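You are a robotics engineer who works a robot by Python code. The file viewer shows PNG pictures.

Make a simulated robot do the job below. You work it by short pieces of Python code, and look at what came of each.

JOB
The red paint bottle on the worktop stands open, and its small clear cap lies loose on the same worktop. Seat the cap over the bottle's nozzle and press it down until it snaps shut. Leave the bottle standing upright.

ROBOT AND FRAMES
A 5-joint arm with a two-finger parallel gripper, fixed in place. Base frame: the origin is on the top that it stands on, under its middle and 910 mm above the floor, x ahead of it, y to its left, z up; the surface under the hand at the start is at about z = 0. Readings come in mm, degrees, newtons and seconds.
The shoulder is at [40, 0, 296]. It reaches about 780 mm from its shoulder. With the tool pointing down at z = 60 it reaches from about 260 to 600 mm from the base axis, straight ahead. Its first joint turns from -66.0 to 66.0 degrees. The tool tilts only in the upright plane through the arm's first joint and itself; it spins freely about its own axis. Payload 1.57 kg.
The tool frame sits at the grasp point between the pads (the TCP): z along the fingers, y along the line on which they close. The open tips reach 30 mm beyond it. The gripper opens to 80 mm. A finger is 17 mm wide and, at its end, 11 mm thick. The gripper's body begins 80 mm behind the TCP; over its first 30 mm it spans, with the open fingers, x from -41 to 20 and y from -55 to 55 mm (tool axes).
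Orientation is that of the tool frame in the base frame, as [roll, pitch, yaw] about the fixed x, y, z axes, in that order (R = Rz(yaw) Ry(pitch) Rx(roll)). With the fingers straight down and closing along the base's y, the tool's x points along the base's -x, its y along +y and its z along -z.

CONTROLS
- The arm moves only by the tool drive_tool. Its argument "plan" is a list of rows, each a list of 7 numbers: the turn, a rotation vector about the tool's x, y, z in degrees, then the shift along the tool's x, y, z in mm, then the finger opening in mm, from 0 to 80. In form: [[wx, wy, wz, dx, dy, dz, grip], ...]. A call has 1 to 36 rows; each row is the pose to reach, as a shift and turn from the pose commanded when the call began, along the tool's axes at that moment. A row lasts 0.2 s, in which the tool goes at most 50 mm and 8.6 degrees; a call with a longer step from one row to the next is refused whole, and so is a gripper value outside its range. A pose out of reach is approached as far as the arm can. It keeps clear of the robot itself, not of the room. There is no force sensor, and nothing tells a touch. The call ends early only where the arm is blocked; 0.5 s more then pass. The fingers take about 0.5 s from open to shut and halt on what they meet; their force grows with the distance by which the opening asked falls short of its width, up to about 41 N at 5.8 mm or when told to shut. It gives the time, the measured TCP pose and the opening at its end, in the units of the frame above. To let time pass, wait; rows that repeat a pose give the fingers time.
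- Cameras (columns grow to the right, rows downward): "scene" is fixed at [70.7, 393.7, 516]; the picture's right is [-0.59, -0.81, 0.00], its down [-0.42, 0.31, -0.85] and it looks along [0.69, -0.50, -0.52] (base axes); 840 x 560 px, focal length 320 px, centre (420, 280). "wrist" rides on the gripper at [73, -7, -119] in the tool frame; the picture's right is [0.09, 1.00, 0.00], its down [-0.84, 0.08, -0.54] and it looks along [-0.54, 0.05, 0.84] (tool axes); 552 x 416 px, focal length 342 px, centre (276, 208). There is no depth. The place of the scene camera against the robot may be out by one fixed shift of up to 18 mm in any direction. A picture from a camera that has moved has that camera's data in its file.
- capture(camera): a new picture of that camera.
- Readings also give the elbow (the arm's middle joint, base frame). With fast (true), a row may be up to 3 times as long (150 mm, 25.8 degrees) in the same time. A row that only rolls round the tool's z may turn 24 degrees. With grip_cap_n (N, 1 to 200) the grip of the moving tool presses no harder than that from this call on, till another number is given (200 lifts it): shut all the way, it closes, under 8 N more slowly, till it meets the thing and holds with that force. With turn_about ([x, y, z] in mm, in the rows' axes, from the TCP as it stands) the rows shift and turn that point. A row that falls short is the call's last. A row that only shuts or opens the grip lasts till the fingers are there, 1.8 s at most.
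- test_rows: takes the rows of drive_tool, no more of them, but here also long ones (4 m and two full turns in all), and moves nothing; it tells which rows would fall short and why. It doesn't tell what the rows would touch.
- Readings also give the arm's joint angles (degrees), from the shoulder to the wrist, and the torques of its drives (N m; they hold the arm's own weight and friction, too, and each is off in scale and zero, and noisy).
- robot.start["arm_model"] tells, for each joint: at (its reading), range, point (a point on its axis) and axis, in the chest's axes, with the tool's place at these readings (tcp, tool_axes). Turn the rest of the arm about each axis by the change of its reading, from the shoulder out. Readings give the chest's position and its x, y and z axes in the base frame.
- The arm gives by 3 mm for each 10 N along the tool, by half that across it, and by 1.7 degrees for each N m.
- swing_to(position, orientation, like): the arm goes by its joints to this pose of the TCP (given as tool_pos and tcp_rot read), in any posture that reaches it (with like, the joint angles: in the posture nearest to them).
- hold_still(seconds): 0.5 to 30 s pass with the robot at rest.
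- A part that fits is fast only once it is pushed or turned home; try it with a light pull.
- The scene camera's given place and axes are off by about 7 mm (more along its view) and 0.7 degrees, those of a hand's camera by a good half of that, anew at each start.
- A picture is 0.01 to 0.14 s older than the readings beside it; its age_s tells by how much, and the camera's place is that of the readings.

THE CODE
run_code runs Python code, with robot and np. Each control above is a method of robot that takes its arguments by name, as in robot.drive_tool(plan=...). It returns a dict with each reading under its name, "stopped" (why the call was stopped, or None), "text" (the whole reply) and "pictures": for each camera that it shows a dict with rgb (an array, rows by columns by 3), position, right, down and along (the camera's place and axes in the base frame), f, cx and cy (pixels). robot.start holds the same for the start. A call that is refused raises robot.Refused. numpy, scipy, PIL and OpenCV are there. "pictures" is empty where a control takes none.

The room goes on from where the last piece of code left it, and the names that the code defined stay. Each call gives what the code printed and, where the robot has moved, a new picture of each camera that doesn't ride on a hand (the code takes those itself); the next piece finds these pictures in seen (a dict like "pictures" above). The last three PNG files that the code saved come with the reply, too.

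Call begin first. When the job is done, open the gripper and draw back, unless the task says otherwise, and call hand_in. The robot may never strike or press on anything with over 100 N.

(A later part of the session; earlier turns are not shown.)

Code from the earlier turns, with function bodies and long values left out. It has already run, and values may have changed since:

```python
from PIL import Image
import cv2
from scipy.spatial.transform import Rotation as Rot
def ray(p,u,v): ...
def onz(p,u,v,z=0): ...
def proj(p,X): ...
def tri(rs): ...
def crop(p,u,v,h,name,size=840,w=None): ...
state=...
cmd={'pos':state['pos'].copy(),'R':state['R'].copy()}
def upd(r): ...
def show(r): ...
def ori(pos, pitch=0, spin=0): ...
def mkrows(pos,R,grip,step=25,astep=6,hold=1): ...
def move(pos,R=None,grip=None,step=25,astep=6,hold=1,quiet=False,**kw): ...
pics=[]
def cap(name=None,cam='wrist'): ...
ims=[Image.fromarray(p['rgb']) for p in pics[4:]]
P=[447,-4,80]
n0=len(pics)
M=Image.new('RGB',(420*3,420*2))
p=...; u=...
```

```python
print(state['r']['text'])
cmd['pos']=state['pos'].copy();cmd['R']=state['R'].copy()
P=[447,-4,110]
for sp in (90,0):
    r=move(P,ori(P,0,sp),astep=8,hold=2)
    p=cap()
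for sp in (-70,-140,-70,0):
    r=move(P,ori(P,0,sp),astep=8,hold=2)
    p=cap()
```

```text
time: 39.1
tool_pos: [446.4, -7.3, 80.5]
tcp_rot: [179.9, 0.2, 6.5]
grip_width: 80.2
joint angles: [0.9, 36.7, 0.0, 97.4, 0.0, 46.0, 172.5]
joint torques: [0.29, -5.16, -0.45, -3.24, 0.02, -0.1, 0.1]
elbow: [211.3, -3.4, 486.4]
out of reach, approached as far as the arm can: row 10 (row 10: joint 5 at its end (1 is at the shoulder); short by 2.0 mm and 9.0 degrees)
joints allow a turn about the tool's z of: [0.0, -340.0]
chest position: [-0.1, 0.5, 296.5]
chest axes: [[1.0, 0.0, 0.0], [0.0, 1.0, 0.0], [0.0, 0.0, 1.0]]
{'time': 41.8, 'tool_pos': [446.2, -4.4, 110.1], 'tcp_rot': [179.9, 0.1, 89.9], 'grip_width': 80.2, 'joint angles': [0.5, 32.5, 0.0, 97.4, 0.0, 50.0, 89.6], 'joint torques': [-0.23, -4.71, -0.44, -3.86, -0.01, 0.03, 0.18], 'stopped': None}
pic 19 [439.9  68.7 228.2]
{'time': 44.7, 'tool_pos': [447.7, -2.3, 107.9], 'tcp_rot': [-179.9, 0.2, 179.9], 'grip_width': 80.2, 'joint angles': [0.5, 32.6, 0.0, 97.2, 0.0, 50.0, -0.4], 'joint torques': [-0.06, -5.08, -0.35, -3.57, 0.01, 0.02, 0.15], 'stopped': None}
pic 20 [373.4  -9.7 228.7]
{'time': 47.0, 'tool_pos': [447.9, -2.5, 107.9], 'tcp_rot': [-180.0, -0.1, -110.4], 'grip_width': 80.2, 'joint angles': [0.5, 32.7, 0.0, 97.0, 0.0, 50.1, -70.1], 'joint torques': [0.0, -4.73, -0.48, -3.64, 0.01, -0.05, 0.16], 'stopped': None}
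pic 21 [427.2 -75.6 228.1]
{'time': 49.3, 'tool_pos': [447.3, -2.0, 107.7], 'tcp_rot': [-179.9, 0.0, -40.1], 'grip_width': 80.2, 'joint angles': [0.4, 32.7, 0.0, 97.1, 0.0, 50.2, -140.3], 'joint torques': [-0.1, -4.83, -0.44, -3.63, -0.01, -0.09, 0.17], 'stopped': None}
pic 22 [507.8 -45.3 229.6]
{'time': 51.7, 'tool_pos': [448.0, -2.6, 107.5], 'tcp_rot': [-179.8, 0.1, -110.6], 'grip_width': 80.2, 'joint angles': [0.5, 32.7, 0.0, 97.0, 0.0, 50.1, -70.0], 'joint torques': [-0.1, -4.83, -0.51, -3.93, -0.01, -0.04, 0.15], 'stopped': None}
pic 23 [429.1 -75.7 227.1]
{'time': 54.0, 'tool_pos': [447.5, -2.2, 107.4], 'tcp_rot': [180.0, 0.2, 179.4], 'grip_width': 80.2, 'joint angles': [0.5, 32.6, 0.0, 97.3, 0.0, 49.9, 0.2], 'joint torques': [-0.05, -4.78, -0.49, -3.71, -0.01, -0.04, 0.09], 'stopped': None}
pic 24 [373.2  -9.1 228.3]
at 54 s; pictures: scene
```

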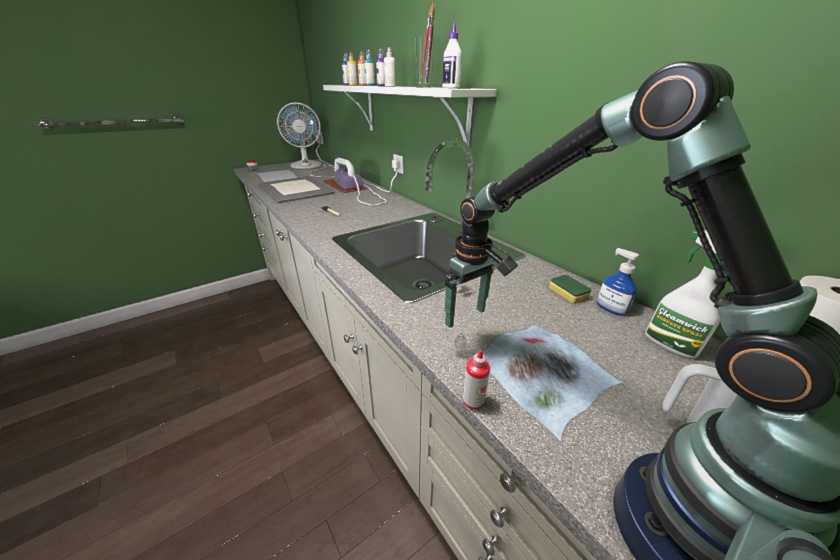

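```python
from scipy.optimize import least_squares
from scipy.sparse import lil_matrix
def camR(p): 
    M=np.array([p['right'],p['down'],p['along']]).T
    U,_,Vt=np.linalg.svd(M);return U@Vt
ts=np.array([p['tR'].T@(p['position']-p['tp']) for p in pics]); print(ts.mean(0),ts.std(0))
Rs=Rot.from_matrix([p['tR'].T@camR(p) for p in pics]); Rhe0=Rs.mean().as_matrix(); the0=ts.mean(0)
print(Rhe0,(Rs*Rs.mean().inv()).as_rotvec(degrees=True).std(0))
# gripper mask
gm=np.zeros((416,552),np.uint8)
for poly in ([(0,600),(40,600),(230,350),(310,275),(372,278),(375,355),(225,665),(830,700),(695,380),(710,308),(760,310),(840,400),(1010,665),(1104,750),(1104,832),(0,832)],):
    cv2.fillPoly(gm,[(np.array(poly)/2).astype(np.int32)],255)
gm=cv2.dilate(gm,np.ones((7,7)))
res=0.6
gx=np.arange(180,640,res);gy=np.arange(-220,96,res)
GX,GY=np.meshgrid(gx,gy)
def ortho(p):
    d=np.stack([GX,GY,0*GX],-1)-p['position']
    z=d@p['along']
    u=(p['cx']+p['f']*(d@p['right'])/z-0.5).astype(np.float32);v=(p['cy']+p['f']*(d@p['down'])/z-0.5).astype(np.float32)
    g=cv2.cvtColor(p['rgb'],cv2.COLOR_RGB2GRAY).astype(np.float32)
    rgb=p['rgb'].astype(int)
    bad=(gm>0)|(rgb[...,2]-rgb[...,0]>12)|(rgb[...,0]-rgb[...,1]>40)
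    bad=cv2.dilate(bad.astype(np.uint8),np.ones((5,5)))
    o=cv2.remap(g,u,v,cv2.INTER_CUBIC)
    m=cv2.remap(1-bad,u,v,cv2.INTER_NEAREST,borderValue=0)
    m[(z<=0)|(np.linalg.norm(d,axis=-1)>430)]=0
    o=cv2.GaussianBlur(o,(0,0),1.0)-cv2.GaussianBlur(o,(0,0),6)
    return o,m
O=[ortho(p) for p in pics]
# reference patches on a grid, tracked to all other views
H=18;S=22
tracks=[]
order=np.argsort([p['position'][2] for p in pics])
for iy in range(H+S,len(gy)-H-S,30):
  for ix in range(H+S,len(gx)-H-S,30):
    if np.hypot(gx[ix]-447,gy[iy]+4)<38: continue
    vis=[i for i in order if O[i][1][iy-H-6:iy+H+7,ix-H-6:ix+H+7].all()]
    if len(vis)<2: continue
    vis.sort(key=lambda i:np.linalg.norm(pics[i]['position']-[gx[ix],gy[iy],0]))
    i0=vis[0];T=O[i0][0][iy-H:iy+H+1,ix-H:ix+H+1]
    obs=[(i0,proj(pics[i0],[gx[ix],gy[iy],0]))]
    for i in vis[1:]:
        c=cv2.matchTemplate(O[i][0][iy-H-S:iy+H+S+1,ix-H-S:ix+H+S+1],T,cv2.TM_CCOEFF_NORMED)
        k=np.unravel_index(c.argmax(),c.shape)
        if c[k]<0.6 or min(k)<1 or max(k)>2*S-1: continue
        dy=0.5*(c[k[0]-1,k[1]]-c[k[0]+1,k[1]])/(c[k[0]-1,k[1]]-2*c[k]+c[k[0]+1,k[1]])
        dx=0.5*(c[k[0],k[1]-1]-c[k[0],k[1]+1])/(c[k[0],k[1]-1]-2*c[k]+c[k[0],k[1]+1])
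        obs.append((i,proj(pics[i],[gx[ix]+(k[1]-S+dx)*res,gy[iy]+(k[0]-S+dy)*res,0])))
    if len(obs)>1: tracks.append(((gx[ix],gy[iy]),obs))
print(len(tracks),np.bincount([o[0] for t in tracks for o in t[1]],minlength=len(pics)))
```

```text
[  73.61   -7.1  -119.13] [0.87 0.82 1.14]
[[ 0.09 -0.84 -0.54]
 [ 1.    0.08  0.05]
 [-0.   -0.54  0.84]] [0.07 0.07 0.07]
148 [16 26 30 25 22 29 40 19 13 26 95 76 54 58 68 38 39 64 40 85 64 41 38 40
 65]
at 54 s; pictures: none, as the robot has not moved
```

```python
def prior(p):
    Rc=camR(p)@Rhe0.T
    R=Rot.from_matrix([Rc,p['tR']]).mean().as_matrix()
    t=0.5*(p['tp']+p['position']-R@the0)
    return t,R
N=len(pics);PR=[prior(p) for p in pics]
oi=np.array([o[0] for t in tracks for o in t[1]]);ok=np.array([k for k,t in enumerate(tracks) for o in t[1]]);ouv=np.array([o[1] for t in tracks for o in t[1]])
PT=np.array([t for t,R in PR]);PRm=np.array([R for t,R in PR])
def unpack(x):
    the=the0+x[:3];Rhe=Rhe0@Rot.from_rotvec(x[3:6],degrees=True).as_matrix()
    d=x[9:9+6*N].reshape(N,6)
    T=PT+d[:,:3];R=Rot.from_rotvec(d[:,3:],degrees=True).as_matrix()@PRm
    return the,Rhe,T,R,d,x[9+6*N:].reshape(-1,2)
def resid(x):
    the,Rhe,T,R,d,pts=unpack(x)
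    C=T+R@the;RC=R@Rhe
    X=np.c_[pts,np.full(len(pts),x[6])][ok]
    q=np.einsum('nji,nj->ni',RC[oi],X-C[oi])
    n=q[:,:2]/q[:,2:]
    n=n*(1+x[8]*(n**2).sum(1,keepdims=True))
    uv=n*(342.5+x[7])+[276,208]
    return np.r_[((uv-ouv)/0.25).ravel(),(d/[.6,.6,.6,.08,.08,.08]).ravel(),x[:9]/[4,4,4,.5,.5,.5,5,2,.05]]
x0=np.r_[np.zeros(9+6*N),np.array([t[0] for t in tracks]).ravel()]
sol=least_squares(resid,x0,loss='soft_l1',x_scale='jac',max_nfev=40)
x=sol.x;print(x[:9]);rr=resid(x)[:2*len(oi)]*.25;print(np.median(abs(rr)),rr.std())
cov=np.linalg.inv(sol.jac.T@sol.jac);print(np.sqrt(np.diag(cov))[:9])
the,Rhe,TT,RR,dd,pts=unpack(x);print(dd)
```

```text
[-1.86  2.26  2.18  0.08  0.34  0.05 -1.64  0.13  0.  ]
0.01495788245816243 0.074701653776036
[0.26 0.23 2.04 0.03 0.07 0.09 1.99 0.38 0.  ]
[[ 0.47 -0.23  0.58 -0.02 -0.05 -0.04]
 [-0.01  0.34 -0.22  0.05  0.    0.04]
 [ 0.48 -0.23  0.16 -0.   -0.01 -0.02]
 [ 0.09  0.04  0.06  0.04 -0.01  0.12]
 [-0.18  0.14 -0.11  0.03  0.01 -0.07]
 [ 0.15 -0.02 -0.11 -0.   -0.    0.01]
 [ 0.25 -0.15 -0.18 -0.    0.   -0.12]
 [-0.27 -0.07 -0.18 -0.    0.02 -0.03]
 [-0.43 -0.08  0.02 -0.    0.04 -0.08]
 [-0.09  0.45  0.06  0.02 -0.01  0.  ]
 [ 0.04  0.47 -0.45  0.01  0.01  0.01]
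 [ 0.18  0.21 -0.19  0.02  0.01 -0.01]
 [ 0.44  0.46 -0.71 -0.01 -0.01  0.05]
 [-0.46 -0.18  0.5   0.   -0.03  0.01]
 [-0.33  0.82 -0.55 -0.05  0.07 -0.04]
 [-0.59  0.24 -0.95 -0.03 -0.1   0.03]
 [ 0.23 -0.13 -0.28  0.05 -0.01  0.03]
 [-0.03  0.    0.29 -0.    0.02 -0.01]
 [ 0.22 -0.11 -0.36  0.11 -0.11  0.02]
 [-0.02  0.5  -0.39  0.06  0.01  0.03]
 [ 0.13 -0.87  0.63  0.04 -0.03 -0.  ]
 [ 0.49 -0.07  1.13 -0.   -0.08  0.01]
 [-0.31 -0.67  0.3  -0.03  0.03 -0.01]
 [-0.67 -0.21  1.4  -0.01  0.04  0.08]
 [ 0.02 -0.8   0.66 -0.01 -0.02 -0.02]]
at 54 s; pictures: none, as the robot has not moved
```

```python
def resid2(x): return np.r_[resid(x),x[6]/0.05,x[7]/0.05,x[8]/1e-4]
sol=least_squares(resid2,x,loss='soft_l1',x_scale='jac',max_nfev=60);x=sol.x;print(x[:9])
the,Rhe,TT,RR,dd,pts=unpack(x)
def mkcam(p,T,R):
    q=dict(p);RC=R@Rhe
    q.update(position=T+R@the,right=RC[:,0],down=RC[:,1],along=RC[:,2],T=T,R=R);return q
Q=[mkcam(p,TT[i],RR[i]) for i,p in enumerate(pics)]
toolcam=mkcam(pics[-1],np.zeros(3),np.eye(3))
def draw(q,curves,u,v,h,size=420,col=(0,255,0)):
    u,v=int(u),int(v);k=size/(2*h)
    im=np.array(Image.fromarray(q['rgb']).crop((u-h,v-h,u+h,v+h)).resize((size,size),Image.BICUBIC))
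    for c in curves:
        for X in c:
            a=(proj(q,X)-[u-h,v-h])*k
            cv2.circle(im,(int(round(a[0]-.5)),int(round(a[1]-.5))),1,col,-1)
    return Image.fromarray(im)
def circ(c,r,n=24): return [np.array(c)+[r*np.cos(a),r*np.sin(a),0] for a in np.arange(n)*2*np.pi/n]
def sheet(ims,name,nc=3):
    s=ims[0].size[0];M=Image.new('RGB',(s*nc,s*((len(ims)+nc-1)//nc)))
    for i,im in enumerate(ims):M.paste(im,(s*(i%nc),s*(i//nc)))
    M.save(name)
# fingertips
cs=[[[xx,yy,zz] for xx in (-8.5,8.5) for zz in (30,20,10,0)] for yy in (-40,40)]
sheet([draw(toolcam,cs,175,165,35,600),draw(toolcam,cs,365,180,35,600)],'a.png',2)
# pink collar top: fit the outline of the pink region
B=np.array([319,80.])
ims=[]
for i in (1,2,3,4,5,6,7,8,9):
    q=Q[i];u=proj(q,[*B,115])
    ims.append(draw(q,[circ([*B,115],10.5),[[*B,132]]],*u,36))
sheet(ims,'b.png')
```

```text
[-1.92  2.25  0.6   0.08  0.35  0.04 -0.    0.    0.  ]
at 54 s; pictures: a.png, b.png
```

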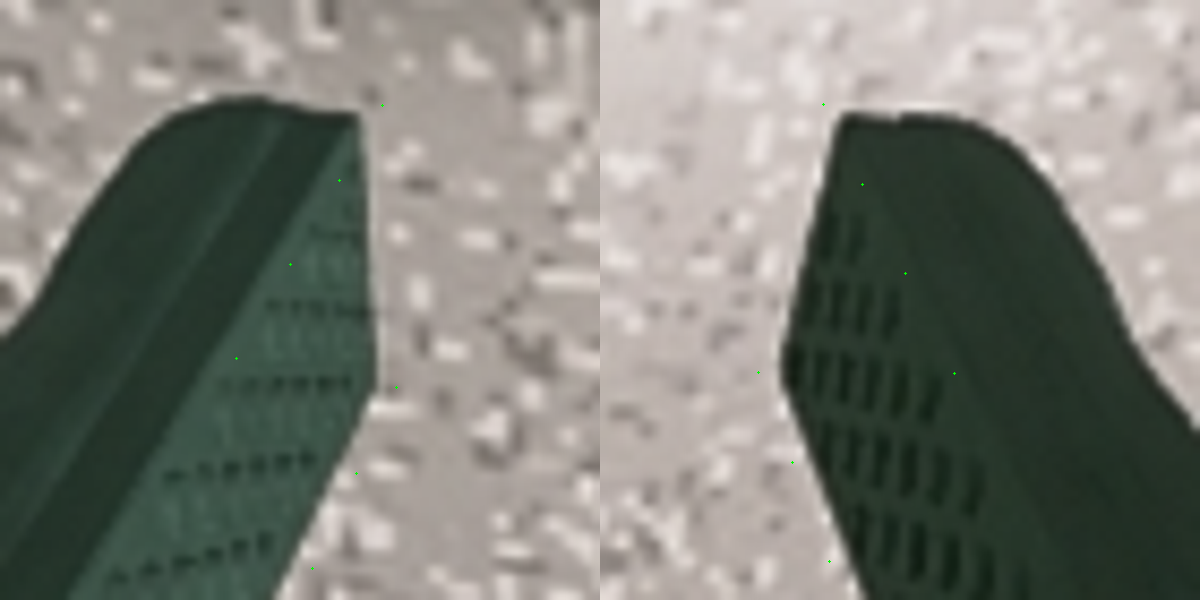

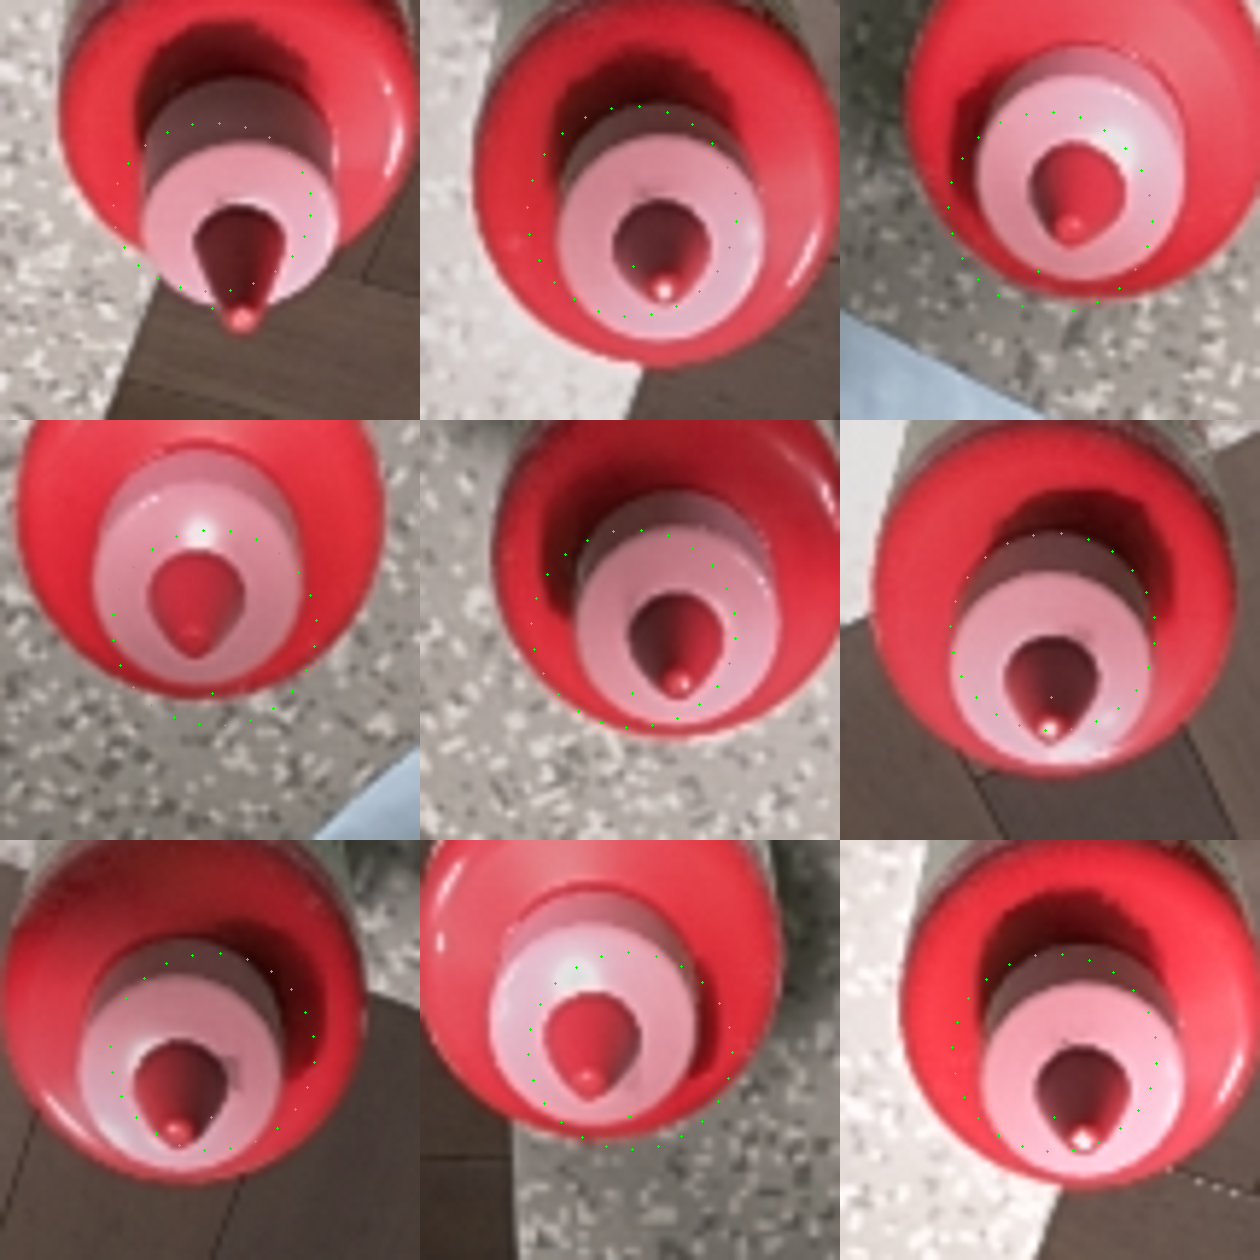

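```python
tips=[(242,319),(244,291),(232,231),(194,221),(260,264),(210,309),(177,294),(168,245),(243,300)]
cols=[(240,225),(242,238),(241.5,176.5),(198,163),(258,206.5),(211.5,248),(181,232.5),(174,185),(244,238.5)]
def rs(L):
    out=[]
    for i,t in zip(range(1,10),L):
        u=proj(Q[i],[*B,115]).astype(int)-36+np.array(t)/(420/72)
        out.append(ray(Q[i],*u))
    return out
tip,e=tri(rs(tips));print(tip,np.array(e))
colc,e=tri(rs(cols));print(colc,np.array(e))
B=colc[:2].copy()
ims=[]
for i in (1,4,6):
    q=Q[i];u=proj(q,[*B,108])
    ims.append(draw(q,[circ(colc,10.6),circ(colc-[0,0,12],10.6),circ(colc,4.8),[tip]],*u,36))
for i in (1,3,4):
    q=Q[i];u=proj(q,[*B,50])
    ims.append(draw(q,[circ([*B,2],21),circ([*B,92],21)],*u,70))
sheet(ims,'a.png')
C=np.array([447,-4.])
ims=[]
for i in (12,13,14,15,21,22):
    q=Q[i];u=proj(q,[*C,14])
    ims.append(draw(q,[circ([*C,0],12.5),circ([*C,14],12.5),circ([*C,32],4.5,8)],*u,36))
sheet(ims,'b.png')
```

```text
[321.15  83.92 129.17] [0.13 0.09 0.17 0.12 0.14 0.06 0.12 0.04 0.21]
[321.15  83.94 112.5 ] [0.2  0.19 0.23 0.03 0.14 0.06 0.14 0.18 0.05]
at 54 s; pictures: a.png, b.png
```

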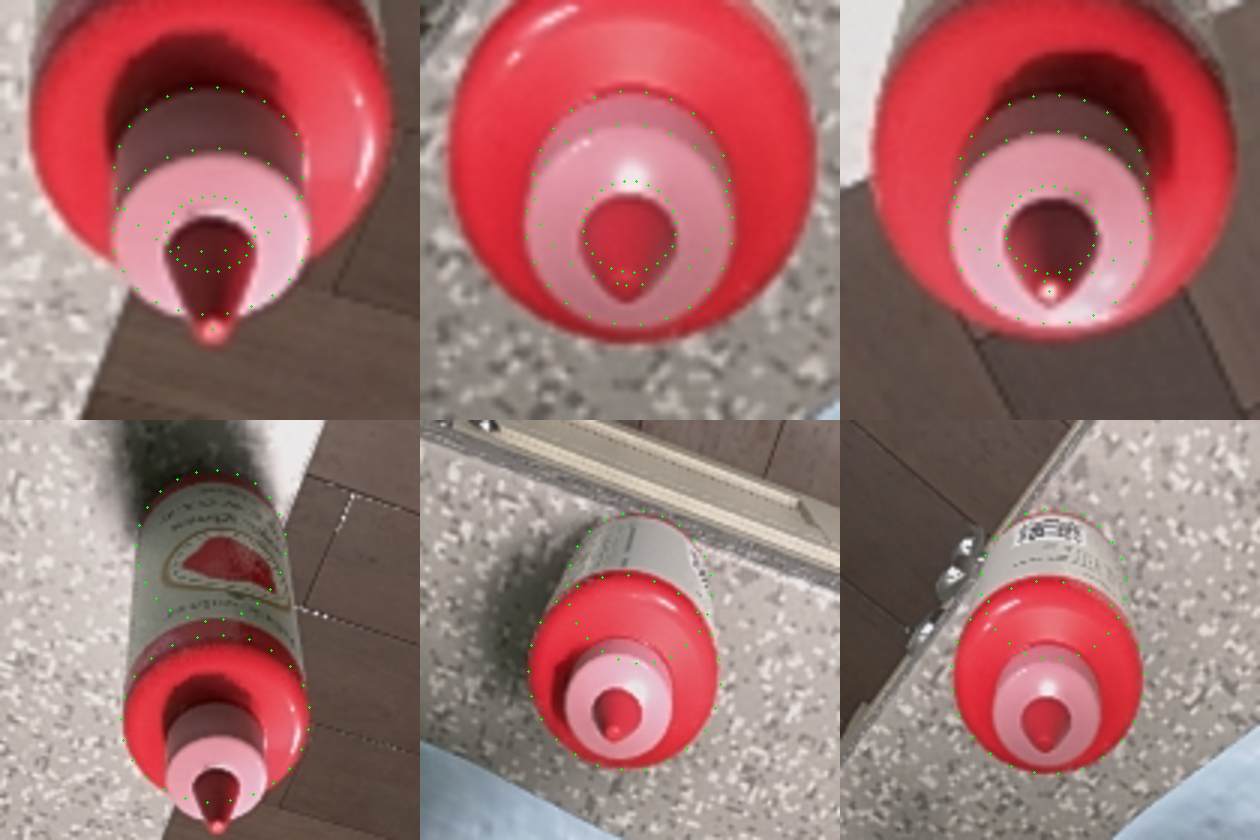

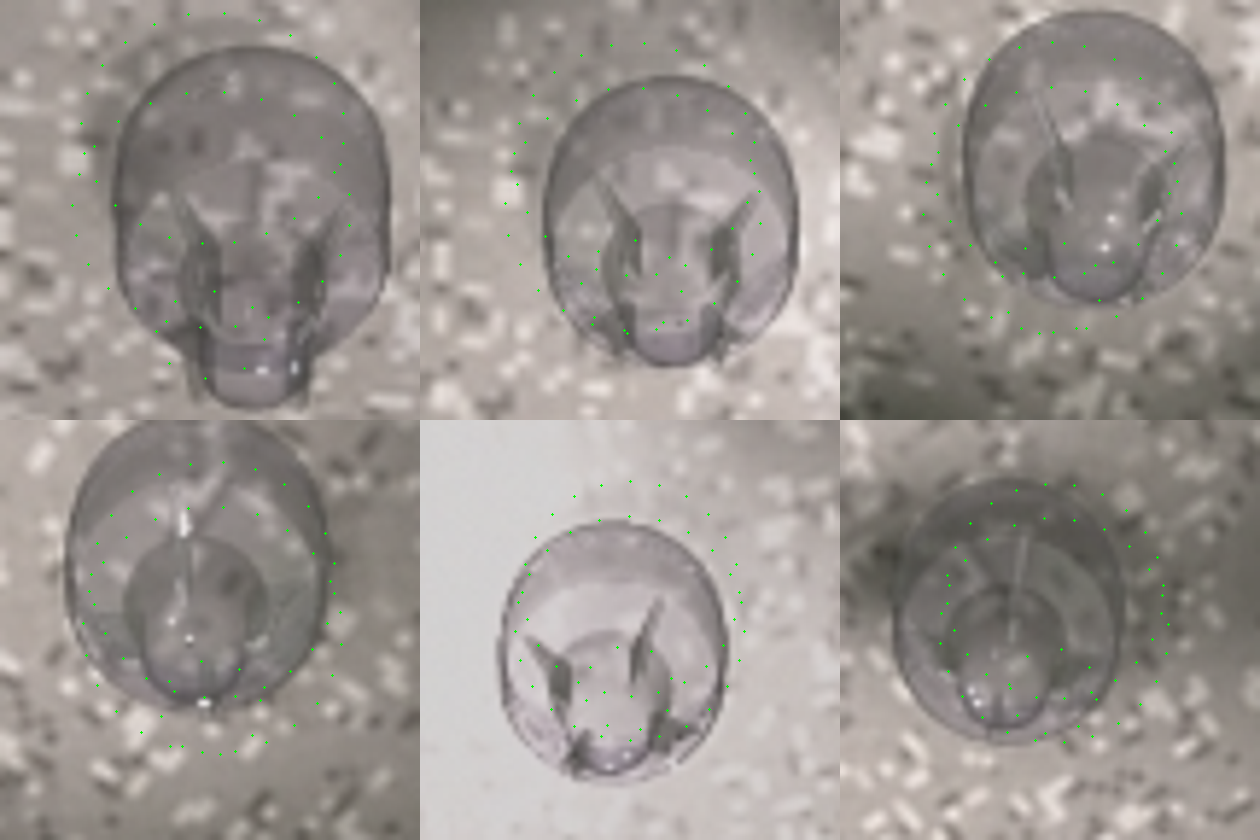

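```python
obs={12:(113,391,44),13:(123,380,74),14:(123,386,10),15:(65,333,None),21:(79,310,100),22:(53,286,57)}
def f(z):
    out=[]
    for i,(l,r_,t) in obs.items():
        q=Q[i];o=proj(q,[447,-4,14]).astype(int)-36
        P_=np.array([(proj(q,X)-o)*420/72 for X in circ([z[0],z[1],0],z[2],180)+circ([z[0],z[1],12],z[2]-.2,180)])
        out+=[P_[:,0].min()-l,P_[:,0].max()-r_]
        if t: out.append(P_[:,1].min()-t)
    return out
so=least_squares(f,[450,0,12.5],diff_step=1e-3,x_scale=1);print(so.x,so.fun)
so=least_squares(lambda z:f(z+np.array([450,0,12.5])),[.1,.1,.1]);cx_=so.x+[450,0,12.5];print(cx_,so.fun)
C=cx_[:2];rc=cx_[2]
ims=[]
for i in (12,13,14,15,21,22):
    q=Q[i];u=proj(q,[*C,16])
    ims.append(draw(q,[circ([*C,0],rc),circ([*C,14],rc-.3),circ([*C,32],4.5,12)],*u,36))
sheet(ims,'b.png')
```

```text
[450.15  -0.08  12.96] [-0.4  -0.03 -1.   -0.62 -1.22 -1.09 -0.33 -0.47 -1.98 -0.01 -2.71 -1.36
 -3.24 -1.16 -0.1  -1.08 -0.66]
[450.15  -0.08  12.96] [-0.4  -0.03 -1.   -0.62 -1.22 -1.09 -0.33 -0.47 -1.98 -0.01 -2.71 -1.36
 -3.24 -1.16 -0.1  -1.08 -0.66]
at 54 s; pictures: b.png
```

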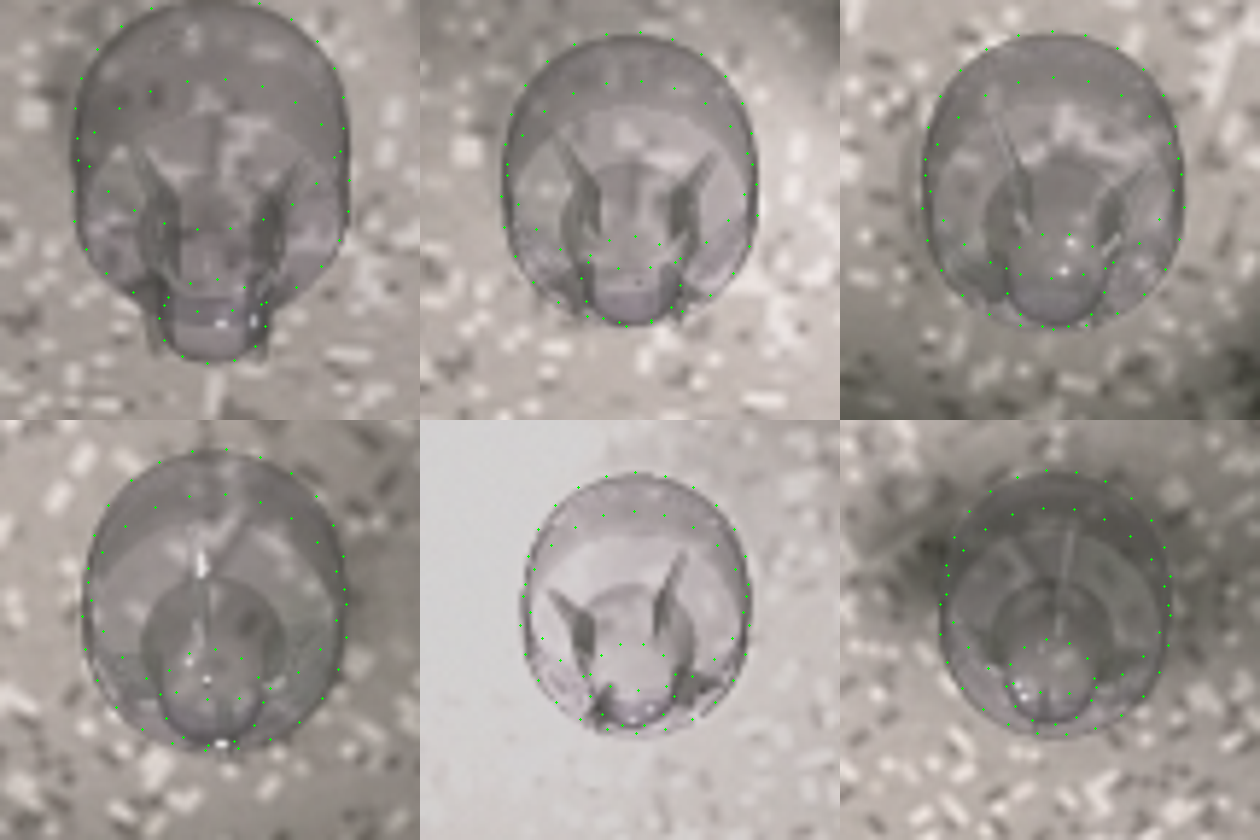

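```python
OQ=[ortho(q) for q in Q]
def fmask(g):
    # gripper mask for an opening g
    m=np.zeros((416,552),np.uint8);m[330:]=255
    for sg in (-1,1):
        P_=np.array([proj(toolcam,[xx,sg*(g/2+yy),zz]) for xx in(-12,12) for yy in(-2,20) for zz in(33,-70)])
        cv2.fillConvexPoly(m,cv2.convexHull(P_.astype(np.int32)),255)
    if g<40:
        P_=np.array([proj(toolcam,[xx,yy,zz]) for xx in(-16,16) for yy in(-16,16) for zz in(36,-5)])
        cv2.fillConvexPoly(m,cv2.convexHull(P_.astype(np.int32)),255)
    return m
def locate(p,verbose=True):
    global gm
    T0,R0=prior(p);q=mkcam(p,T0,R0)
    g0=gm;gm=fmask(state['grip'] if state['grip']>20 else 24);o,m=ortho(q);gm=g0
    X=[];U=[];S=10
    for iy in range(H+S,len(gy)-H-S,18):
      for ix in range(H+S,len(gx)-H-S,18):
        if np.hypot(gx[ix]-450,gy[iy])<36: continue
        if not m[iy-H-3:iy+H+4,ix-H-3:ix+H+4].all(): continue
        vis=[i for i in range(len(OQ)) if OQ[i][1][iy-H:iy+H+1,ix-H:ix+H+1].all()]
        vis.sort(key=lambda i:np.linalg.norm(Q[i]['position']-q['position']))
        for i in vis[:2]:
            c=cv2.matchTemplate(o[iy-H-S:iy+H+S+1,ix-H-S:ix+H+S+1],OQ[i][0][iy-H:iy+H+1,ix-H:ix+H+1],cv2.TM_CCOEFF_NORMED)
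            k=np.unravel_index(c.argmax(),c.shape)
            if c[k]<0.65 or min(k)<1 or max(k)>2*S-1: continue
            dy=0.5*(c[k[0]-1,k[1]]-c[k[0]+1,k[1]])/(c[k[0]-1,k[1]]-2*c[k]+c[k[0]+1,k[1]])
            dx=0.5*(c[k[0],k[1]-1]-c[k[0],k[1]+1])/(c[k[0],k[1]-1]-2*c[k]+c[k[0],k[1]+1])
            X.append([gx[ix],gy[iy],0]);U.append(proj(q,[gx[ix]+(k[1]-S+dx)*res,gy[iy]+(k[0]-S+dy)*res,0]))
    X=np.array(X);U=np.array(U)
    def g(d):
        R=Rot.from_rotvec(d[3:],degrees=True).as_matrix()@R0
        c=(X-(T0+d[:3]+R@the))@(R@Rhe)
        return np.r_[((c[:,:2]/c[:,2:]*342.5+[276,208]-U)/.2).ravel(),d/[.6,.6,.6,.08,.08,.08]]
    so=least_squares(g,np.zeros(6),loss='soft_l1');d=so.x
    T=T0+d[:3];R=Rot.from_rotvec(d[3:],degrees=True).as_matrix()@R0
    if verbose: print('located',T,'axis',R[:,2]*57.3,'n',len(X),'res',np.median(abs(so.fun))*.2,'prior',T0,'cmd',cmd['pos'])
    return mkcam(p,T,R)
# worktop edge
for u,v in ((640/2,20/2),(440/2,600/2)): pass
print(onz(Q[9],*proj(Q[9],[321,105,0])))
print('edge',onz(Q[2],652/2,2/2),onz(Q[2],480/2,480/2))
P=[450,0,75]
r=move(P,ori(P),grip=50,hold=3)
q=locate(cap('a.png'))
```

```text
[321. 105.   0.]
edge [260.63 101.64   0.  ] [513.67 102.03   0.  ]
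{'time': 55.1, 'tool_pos': [450.7, 1.1, 75.0], 'tcp_rot': [-180.0, 0.2, 180.0], 'grip_width': 50.0, 'joint angles': [-0.1, 37.9, 0.0, 96.7, 0.0, 45.2, 0.2], 'joint torques': [0.04, -5.34, -0.42, -3.26, 0.02, -0.05, 0.09], 'stopped': None}
pic 25 [376.2  -6.5 192.8]
located [450.37   0.99  74.22] axis [  0.25  -0.02 -57.3 ] n 274 res 0.020083807677849563 prior [450.5    0.8   74.49] cmd [450.   0.  75.]
at 55 s; pictures: scene, a.png
```

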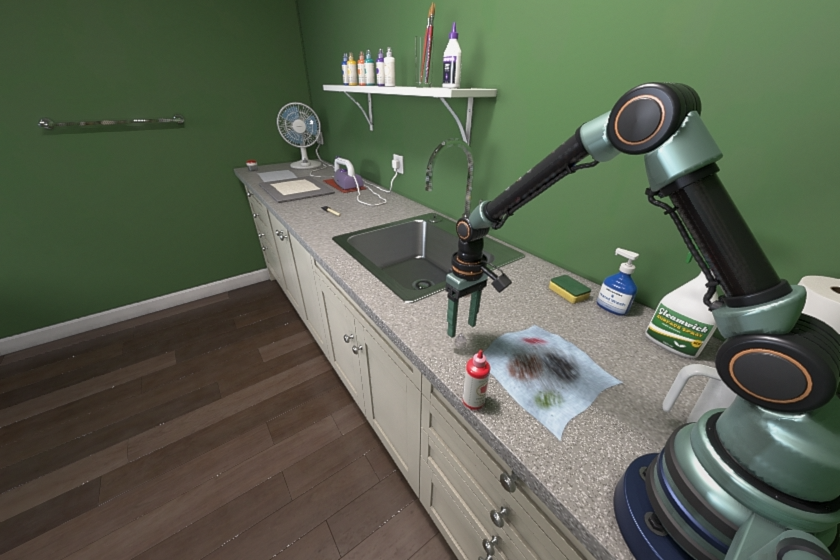

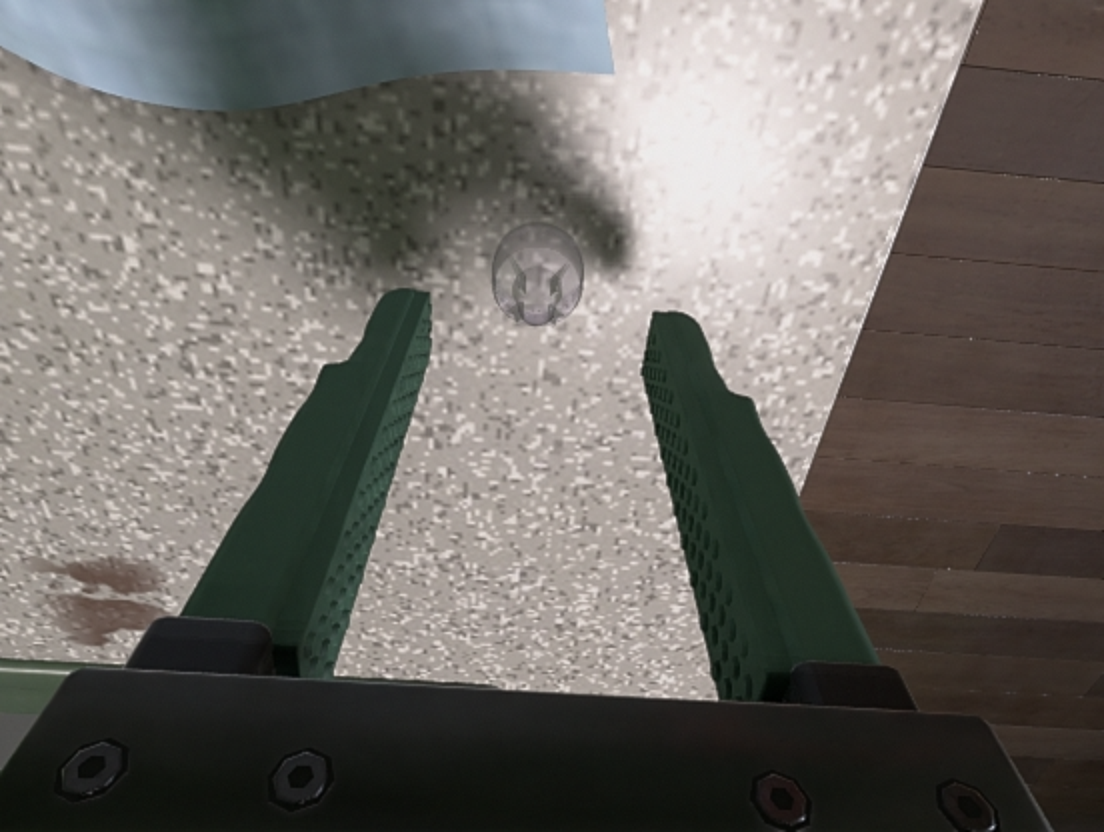

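```python
def nudge(d,grip=None,hold=3,step=10,**kw):
    P=cmd['pos']+np.array(d,float)
    daz=np.degrees(np.arctan2(P[1],P[0])-np.arctan2(cmd['pos'][1],cmd['pos'][0]))
    return move(P,Rot.from_euler('z',daz,degrees=True).as_matrix()@cmd['R'],grip=grip,hold=hold,step=step,**kw)
cmd['R']=cmd['R']
P=cmd['pos']+(np.array([*C,45])-q['T'])
r=move(P,ori(P,-0.25),hold=3,step=10)
q=locate(cap())
r=nudge(np.array([*C,33.5])-q['T'],step=5)
q=locate(cap('a.png'))
sheet([draw(q,[circ([*C,0],rc),circ([*C,14],rc-.3),circ([*C,32],4.5,12)],*proj(q,[*C,14]),70,840)],'b.png',1)
```

```text
{'time': 56.4, 'tool_pos': [451.1, -1.2, 45.3], 'tcp_rot': [-180.0, 0.3, 180.0], 'grip_width': 50.0, 'joint angles': [0.1, 42.2, 0.0, 96.2, 0.0, 41.3, 0.0], 'joint torques': [0.03, -5.43, -0.34, -2.95, 0.02, -0.05, 0.12], 'stopped': None}
pic 26 [377.   -6.5 162.9]
located [450.58  -0.48  44.87] axis [  0.28  -0.01 -57.3 ] n 174 res 0.020293725781883154 prior [451.11  -0.35  44.69] cmd [449.78  -1.07  45.78]
{'time': 57.7, 'tool_pos': [449.1, -0.1, 34.0], 'tcp_rot': [-180.0, 0.2, 180.0], 'grip_width': 50.0, 'joint angles': [0.0, 43.9, 0.0, 96.1, 0.0, 39.8, 0.0], 'joint torques': [-0.05, -5.08, -0.34, -3.32, 0.0, -0.03, 0.12], 'stopped': None}
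pic 27 [375.9  -6.6 152.8]
located [449.91  -0.04  33.81] axis [  0.28  -0.02 -57.3 ] n 142 res 0.021004179524354072 prior [449.58   0.12  34.  ] cmd [449.34  -0.68  34.41]
at 58 s; pictures: scene, a.png, b.png
```

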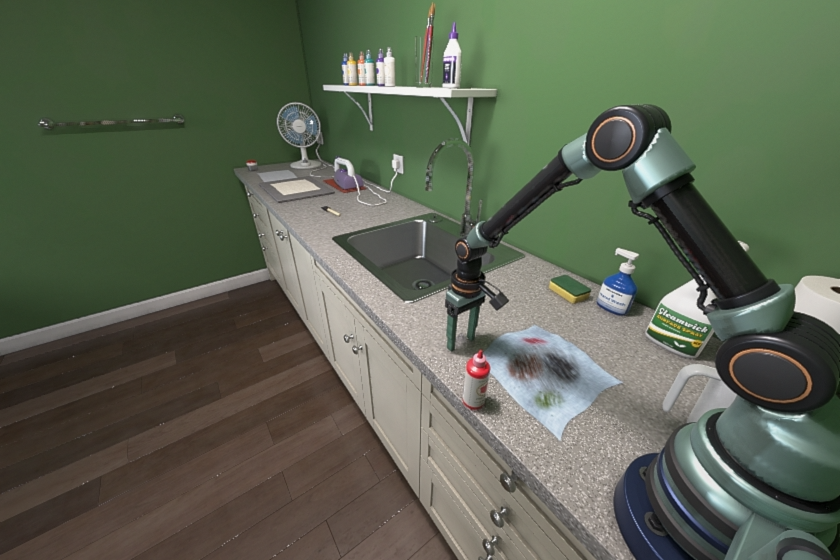

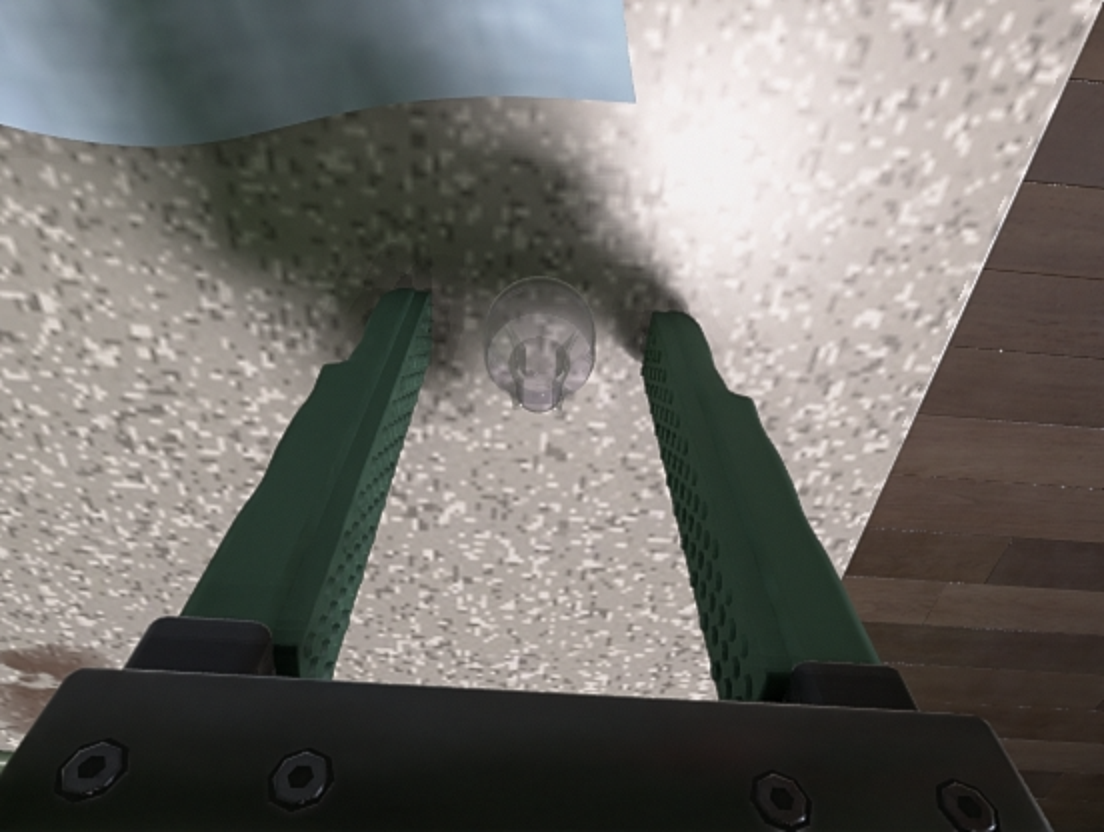

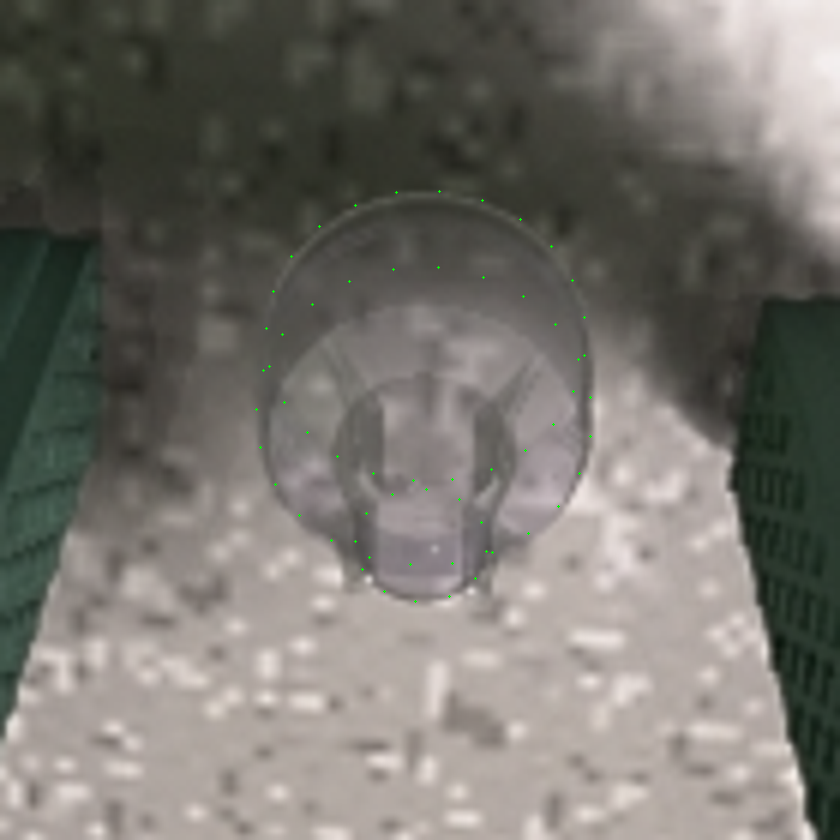

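```python
q_pre=q
r=nudge([0,0,0],grip=32,hold=3)
r=nudge([0,0,0],grip=0,hold=6,grip_cap_n=20)
q=locate(cap())
q_grasp=q
capT=q['R'].T@(np.array([*C,0])-q['T']);capR=q['R'].T;print(capT)
def capcurves(c,R=np.eye(3)):
    cs=[circ([0,0,0],rc),circ([0,0,17.5],12.0),circ([0,0,32],4.5,12)]
    return [[c+R@X for X in cv] for cv in cs]
ims=[draw(q,capcurves(np.array([*C,0])),*proj(q,[*C,14]),50,600)]
r=nudge([0,0,20],step=5)
q=locate(cap())
ims.append(draw(q,capcurves(q['T']+q['R']@capT,q['R']@capR),*proj(q,q['T']+q['R']@(capT+[0,0,-14])),50,600))
sheet(ims,'a.png',2)
```

```text
{'time': 58.9, 'tool_pos': [449.1, -0.1, 34.0], 'tcp_rot': [-180.0, 0.2, 180.0], 'grip_width': 32.4, 'joint angles': [0.0, 43.9, 0.0, 96.1, 0.0, 39.8, 0.0], 'joint torques': [-0.05, -5.15, -0.46, -3.21, -0.01, -0.03, 0.13], 'stopped': None}
{'time': 60.7, 'tool_pos': [449.1, -0.2, 34.0], 'tcp_rot': [-180.0, 0.2, 180.0], 'grip_width': 26.0, 'joint angles': [0.0, 43.9, 0.0, 96.1, 0.0, 39.8, 0.0], 'joint torques': [-0.01, -5.21, -0.53, -3.33, -0.01, -0.04, 0.14], 'stopped': None}
pic 28 [375.9  -6.7 152.8]
located [449.91  -0.07  33.8 ] axis [  0.28  -0.02 -57.3 ] n 153 res 0.02226804328731191 prior [449.58   0.02  34.  ] cmd [449.34  -0.68  34.41]
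[-0.07 -0.01 33.8 ]
{'time': 62.2, 'tool_pos': [449.9, -0.4, 53.7], 'tcp_rot': [-180.0, 0.2, 180.0], 'grip_width': 26.0, 'joint angles': [0.0, 40.7, 0.0, 96.6, 0.0, 42.4, 0.0], 'joint torques': [-0.06, -4.87, -0.44, -3.5, 0.0, -0.06, 0.13], 'stopped': None}
pic 29 [375.2  -7.2 172.6]
located [449.77  -0.1   53.85] axis [  0.29  -0.01 -57.3 ] n 193 res 0.024488680523290896 prior [449.58  -0.3   53.72] cmd [449.34  -0.68  54.41]
at 62 s; pictures: scene, a.png
```

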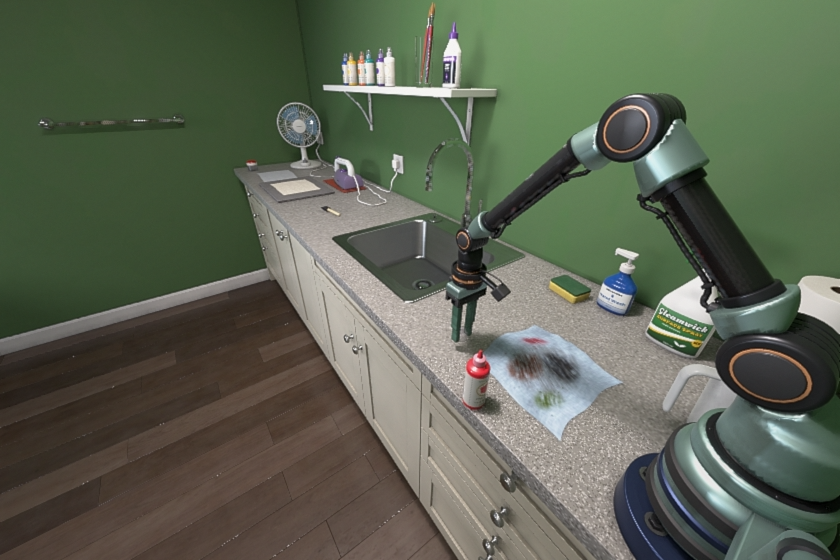

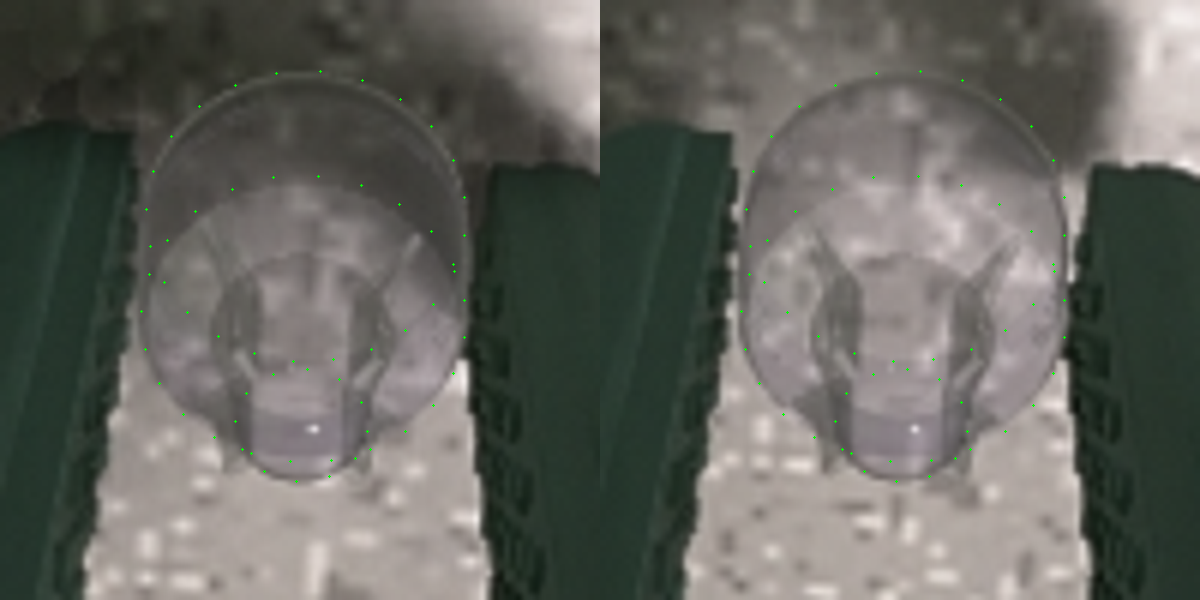

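```python
r=nudge([0,0,140],step=25)
P=np.array([*B,190])+[-0.5,-0.5,0.6]
r=move(P,ori(P,-0.25),step=20,hold=3)
q=locate(cap('a.png'))
def botcurves(B): return [circ([*B,112.5],10.6),circ([*B,100.5],10.6),[[*B,129.2]],circ([*B,90],20.7,36)]
def report(q):
    c=q['T']+q['R']@capT
    print('cap bottom',c,'off',c[:2]-B,'tilt',(q['R']@capR)[:2,2]*57.3);return c
c=report(q)
sheet([draw(q,capcurves(c,q['R']@capR)+botcurves(B),*proj(q,[*B,135]),70,840)],'b.png',1)
```

```text
{'time': 64.1, 'tool_pos': [449.9, -0.1, 195.2], 'tcp_rot': [-180.0, 0.2, 180.0], 'grip_width': 26.0, 'joint angles': [0.0, 23.8, 0.0, 92.6, 0.0, 63.4, 0.0], 'joint torques': [-0.1, -4.36, -0.54, -3.9, 0.0, -0.13, 0.12], 'stopped': None}
{'time': 66.4, 'tool_pos': [319.1, 83.9, 189.7], 'tcp_rot': [-180.0, 0.2, -165.5], 'grip_width': 26.0, 'joint angles': [-14.9, 0.5, 0.0, 123.3, 0.0, 56.1, 0.4], 'joint torques': [0.24, -2.35, -0.46, -4.17, 0.0, -0.04, 0.1], 'stopped': None}
pic 30 [250.4  60.6 309.1]
located [320.27  84.85 189.83] axis [  0.21   0.05 -57.3 ] n 174 res 0.018429239575084466 prior [319.7   84.96 189.97] cmd [320.65  83.44 190.6 ]
cap bottom [320.47  84.89 156.03] off [-0.69  0.95] tilt [0.07 0.01]
at 66 s; pictures: scene, a.png, b.png
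```

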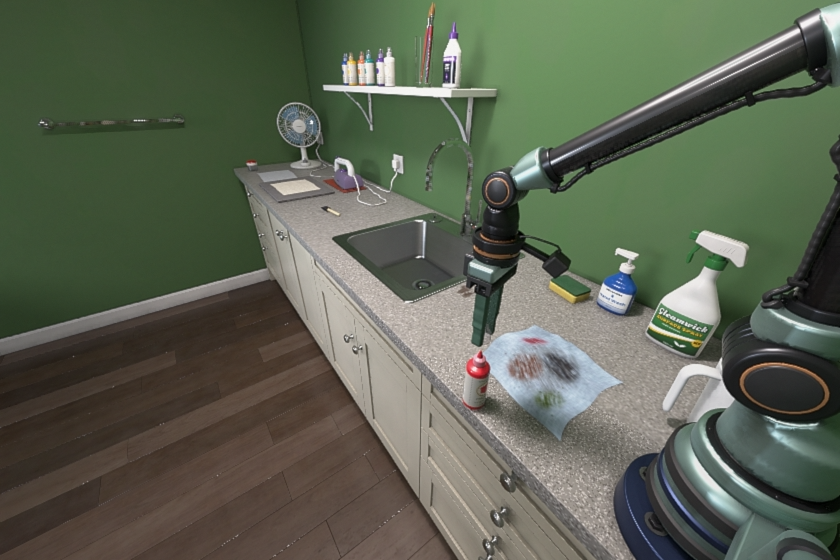

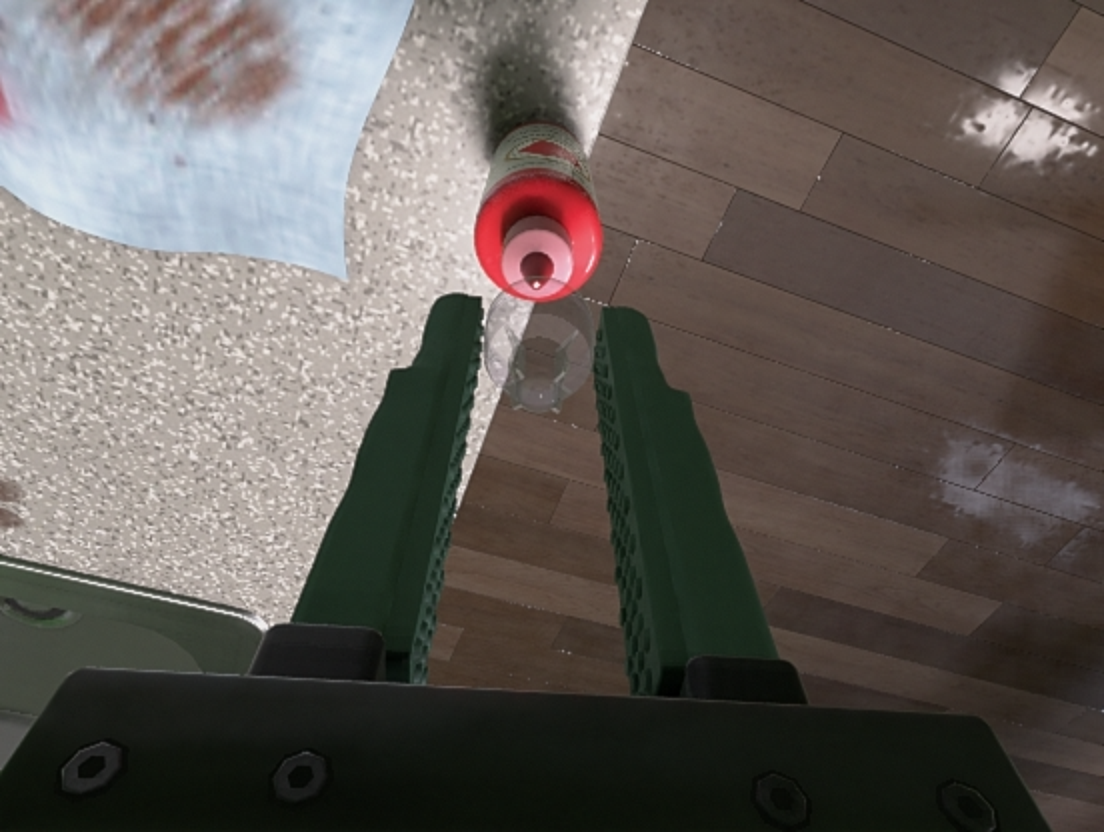

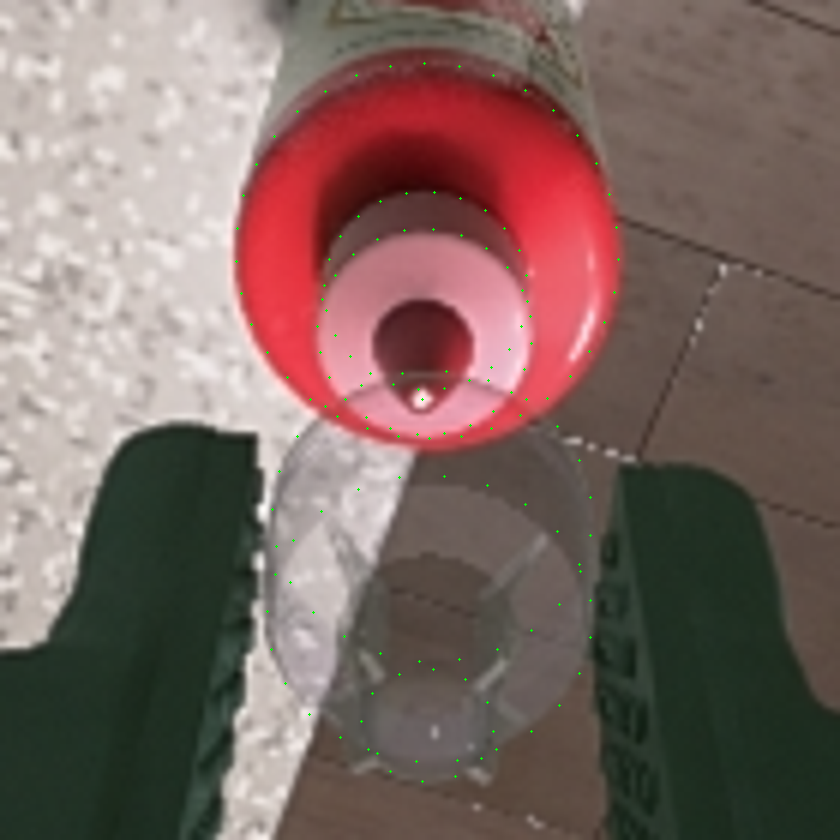

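```python
for zt in (138,125,116):
    r=nudge(np.array([*B,zt])-c,step=5,hold=3,quiet=True)
    q=locate(cap());c=report(q)
sheet([draw(q,capcurves(c,q['R']@capR)+botcurves(B),*proj(q,[*B,120]),60,840)],'b.png',1)
```

```text
pic 31 [252.2  57.8 290.5]
located [321.72  83.02 171.89] axis [  0.2    0.03 -57.3 ] n 214 res 0.015600210324237196 prior [322.01  83.53 172.22] cmd [321.34  82.49 172.57]
cap bottom [321.91  83.04 138.09] off [ 0.76 -0.89] tilt [0.07 0.03]
pic 32 [251.2  58.1 278.4]
located [321.08  83.27 158.76] axis [  0.21   0.04 -57.3 ] n 225 res 0.015543423121229694 prior [320.82  83.11 159.19] cmd [320.58  83.38 159.48]
cap bottom [321.27  83.3  124.96] off [ 0.12 -0.63] tilt [0.07 0.02]
pic 33 [250.   59.5 269. ]
located [319.95  84.26 149.46] axis [  0.15   0.02 -57.3 ] n 224 res 0.015006215722451088 prior [319.56  84.82 149.7 ] cmd [320.47  84.02 150.51]
cap bottom [320.11  84.28 115.66] off [-1.04  0.35] tilt [0.12 0.04]
at 70 s; pictures: scene, b.png
```

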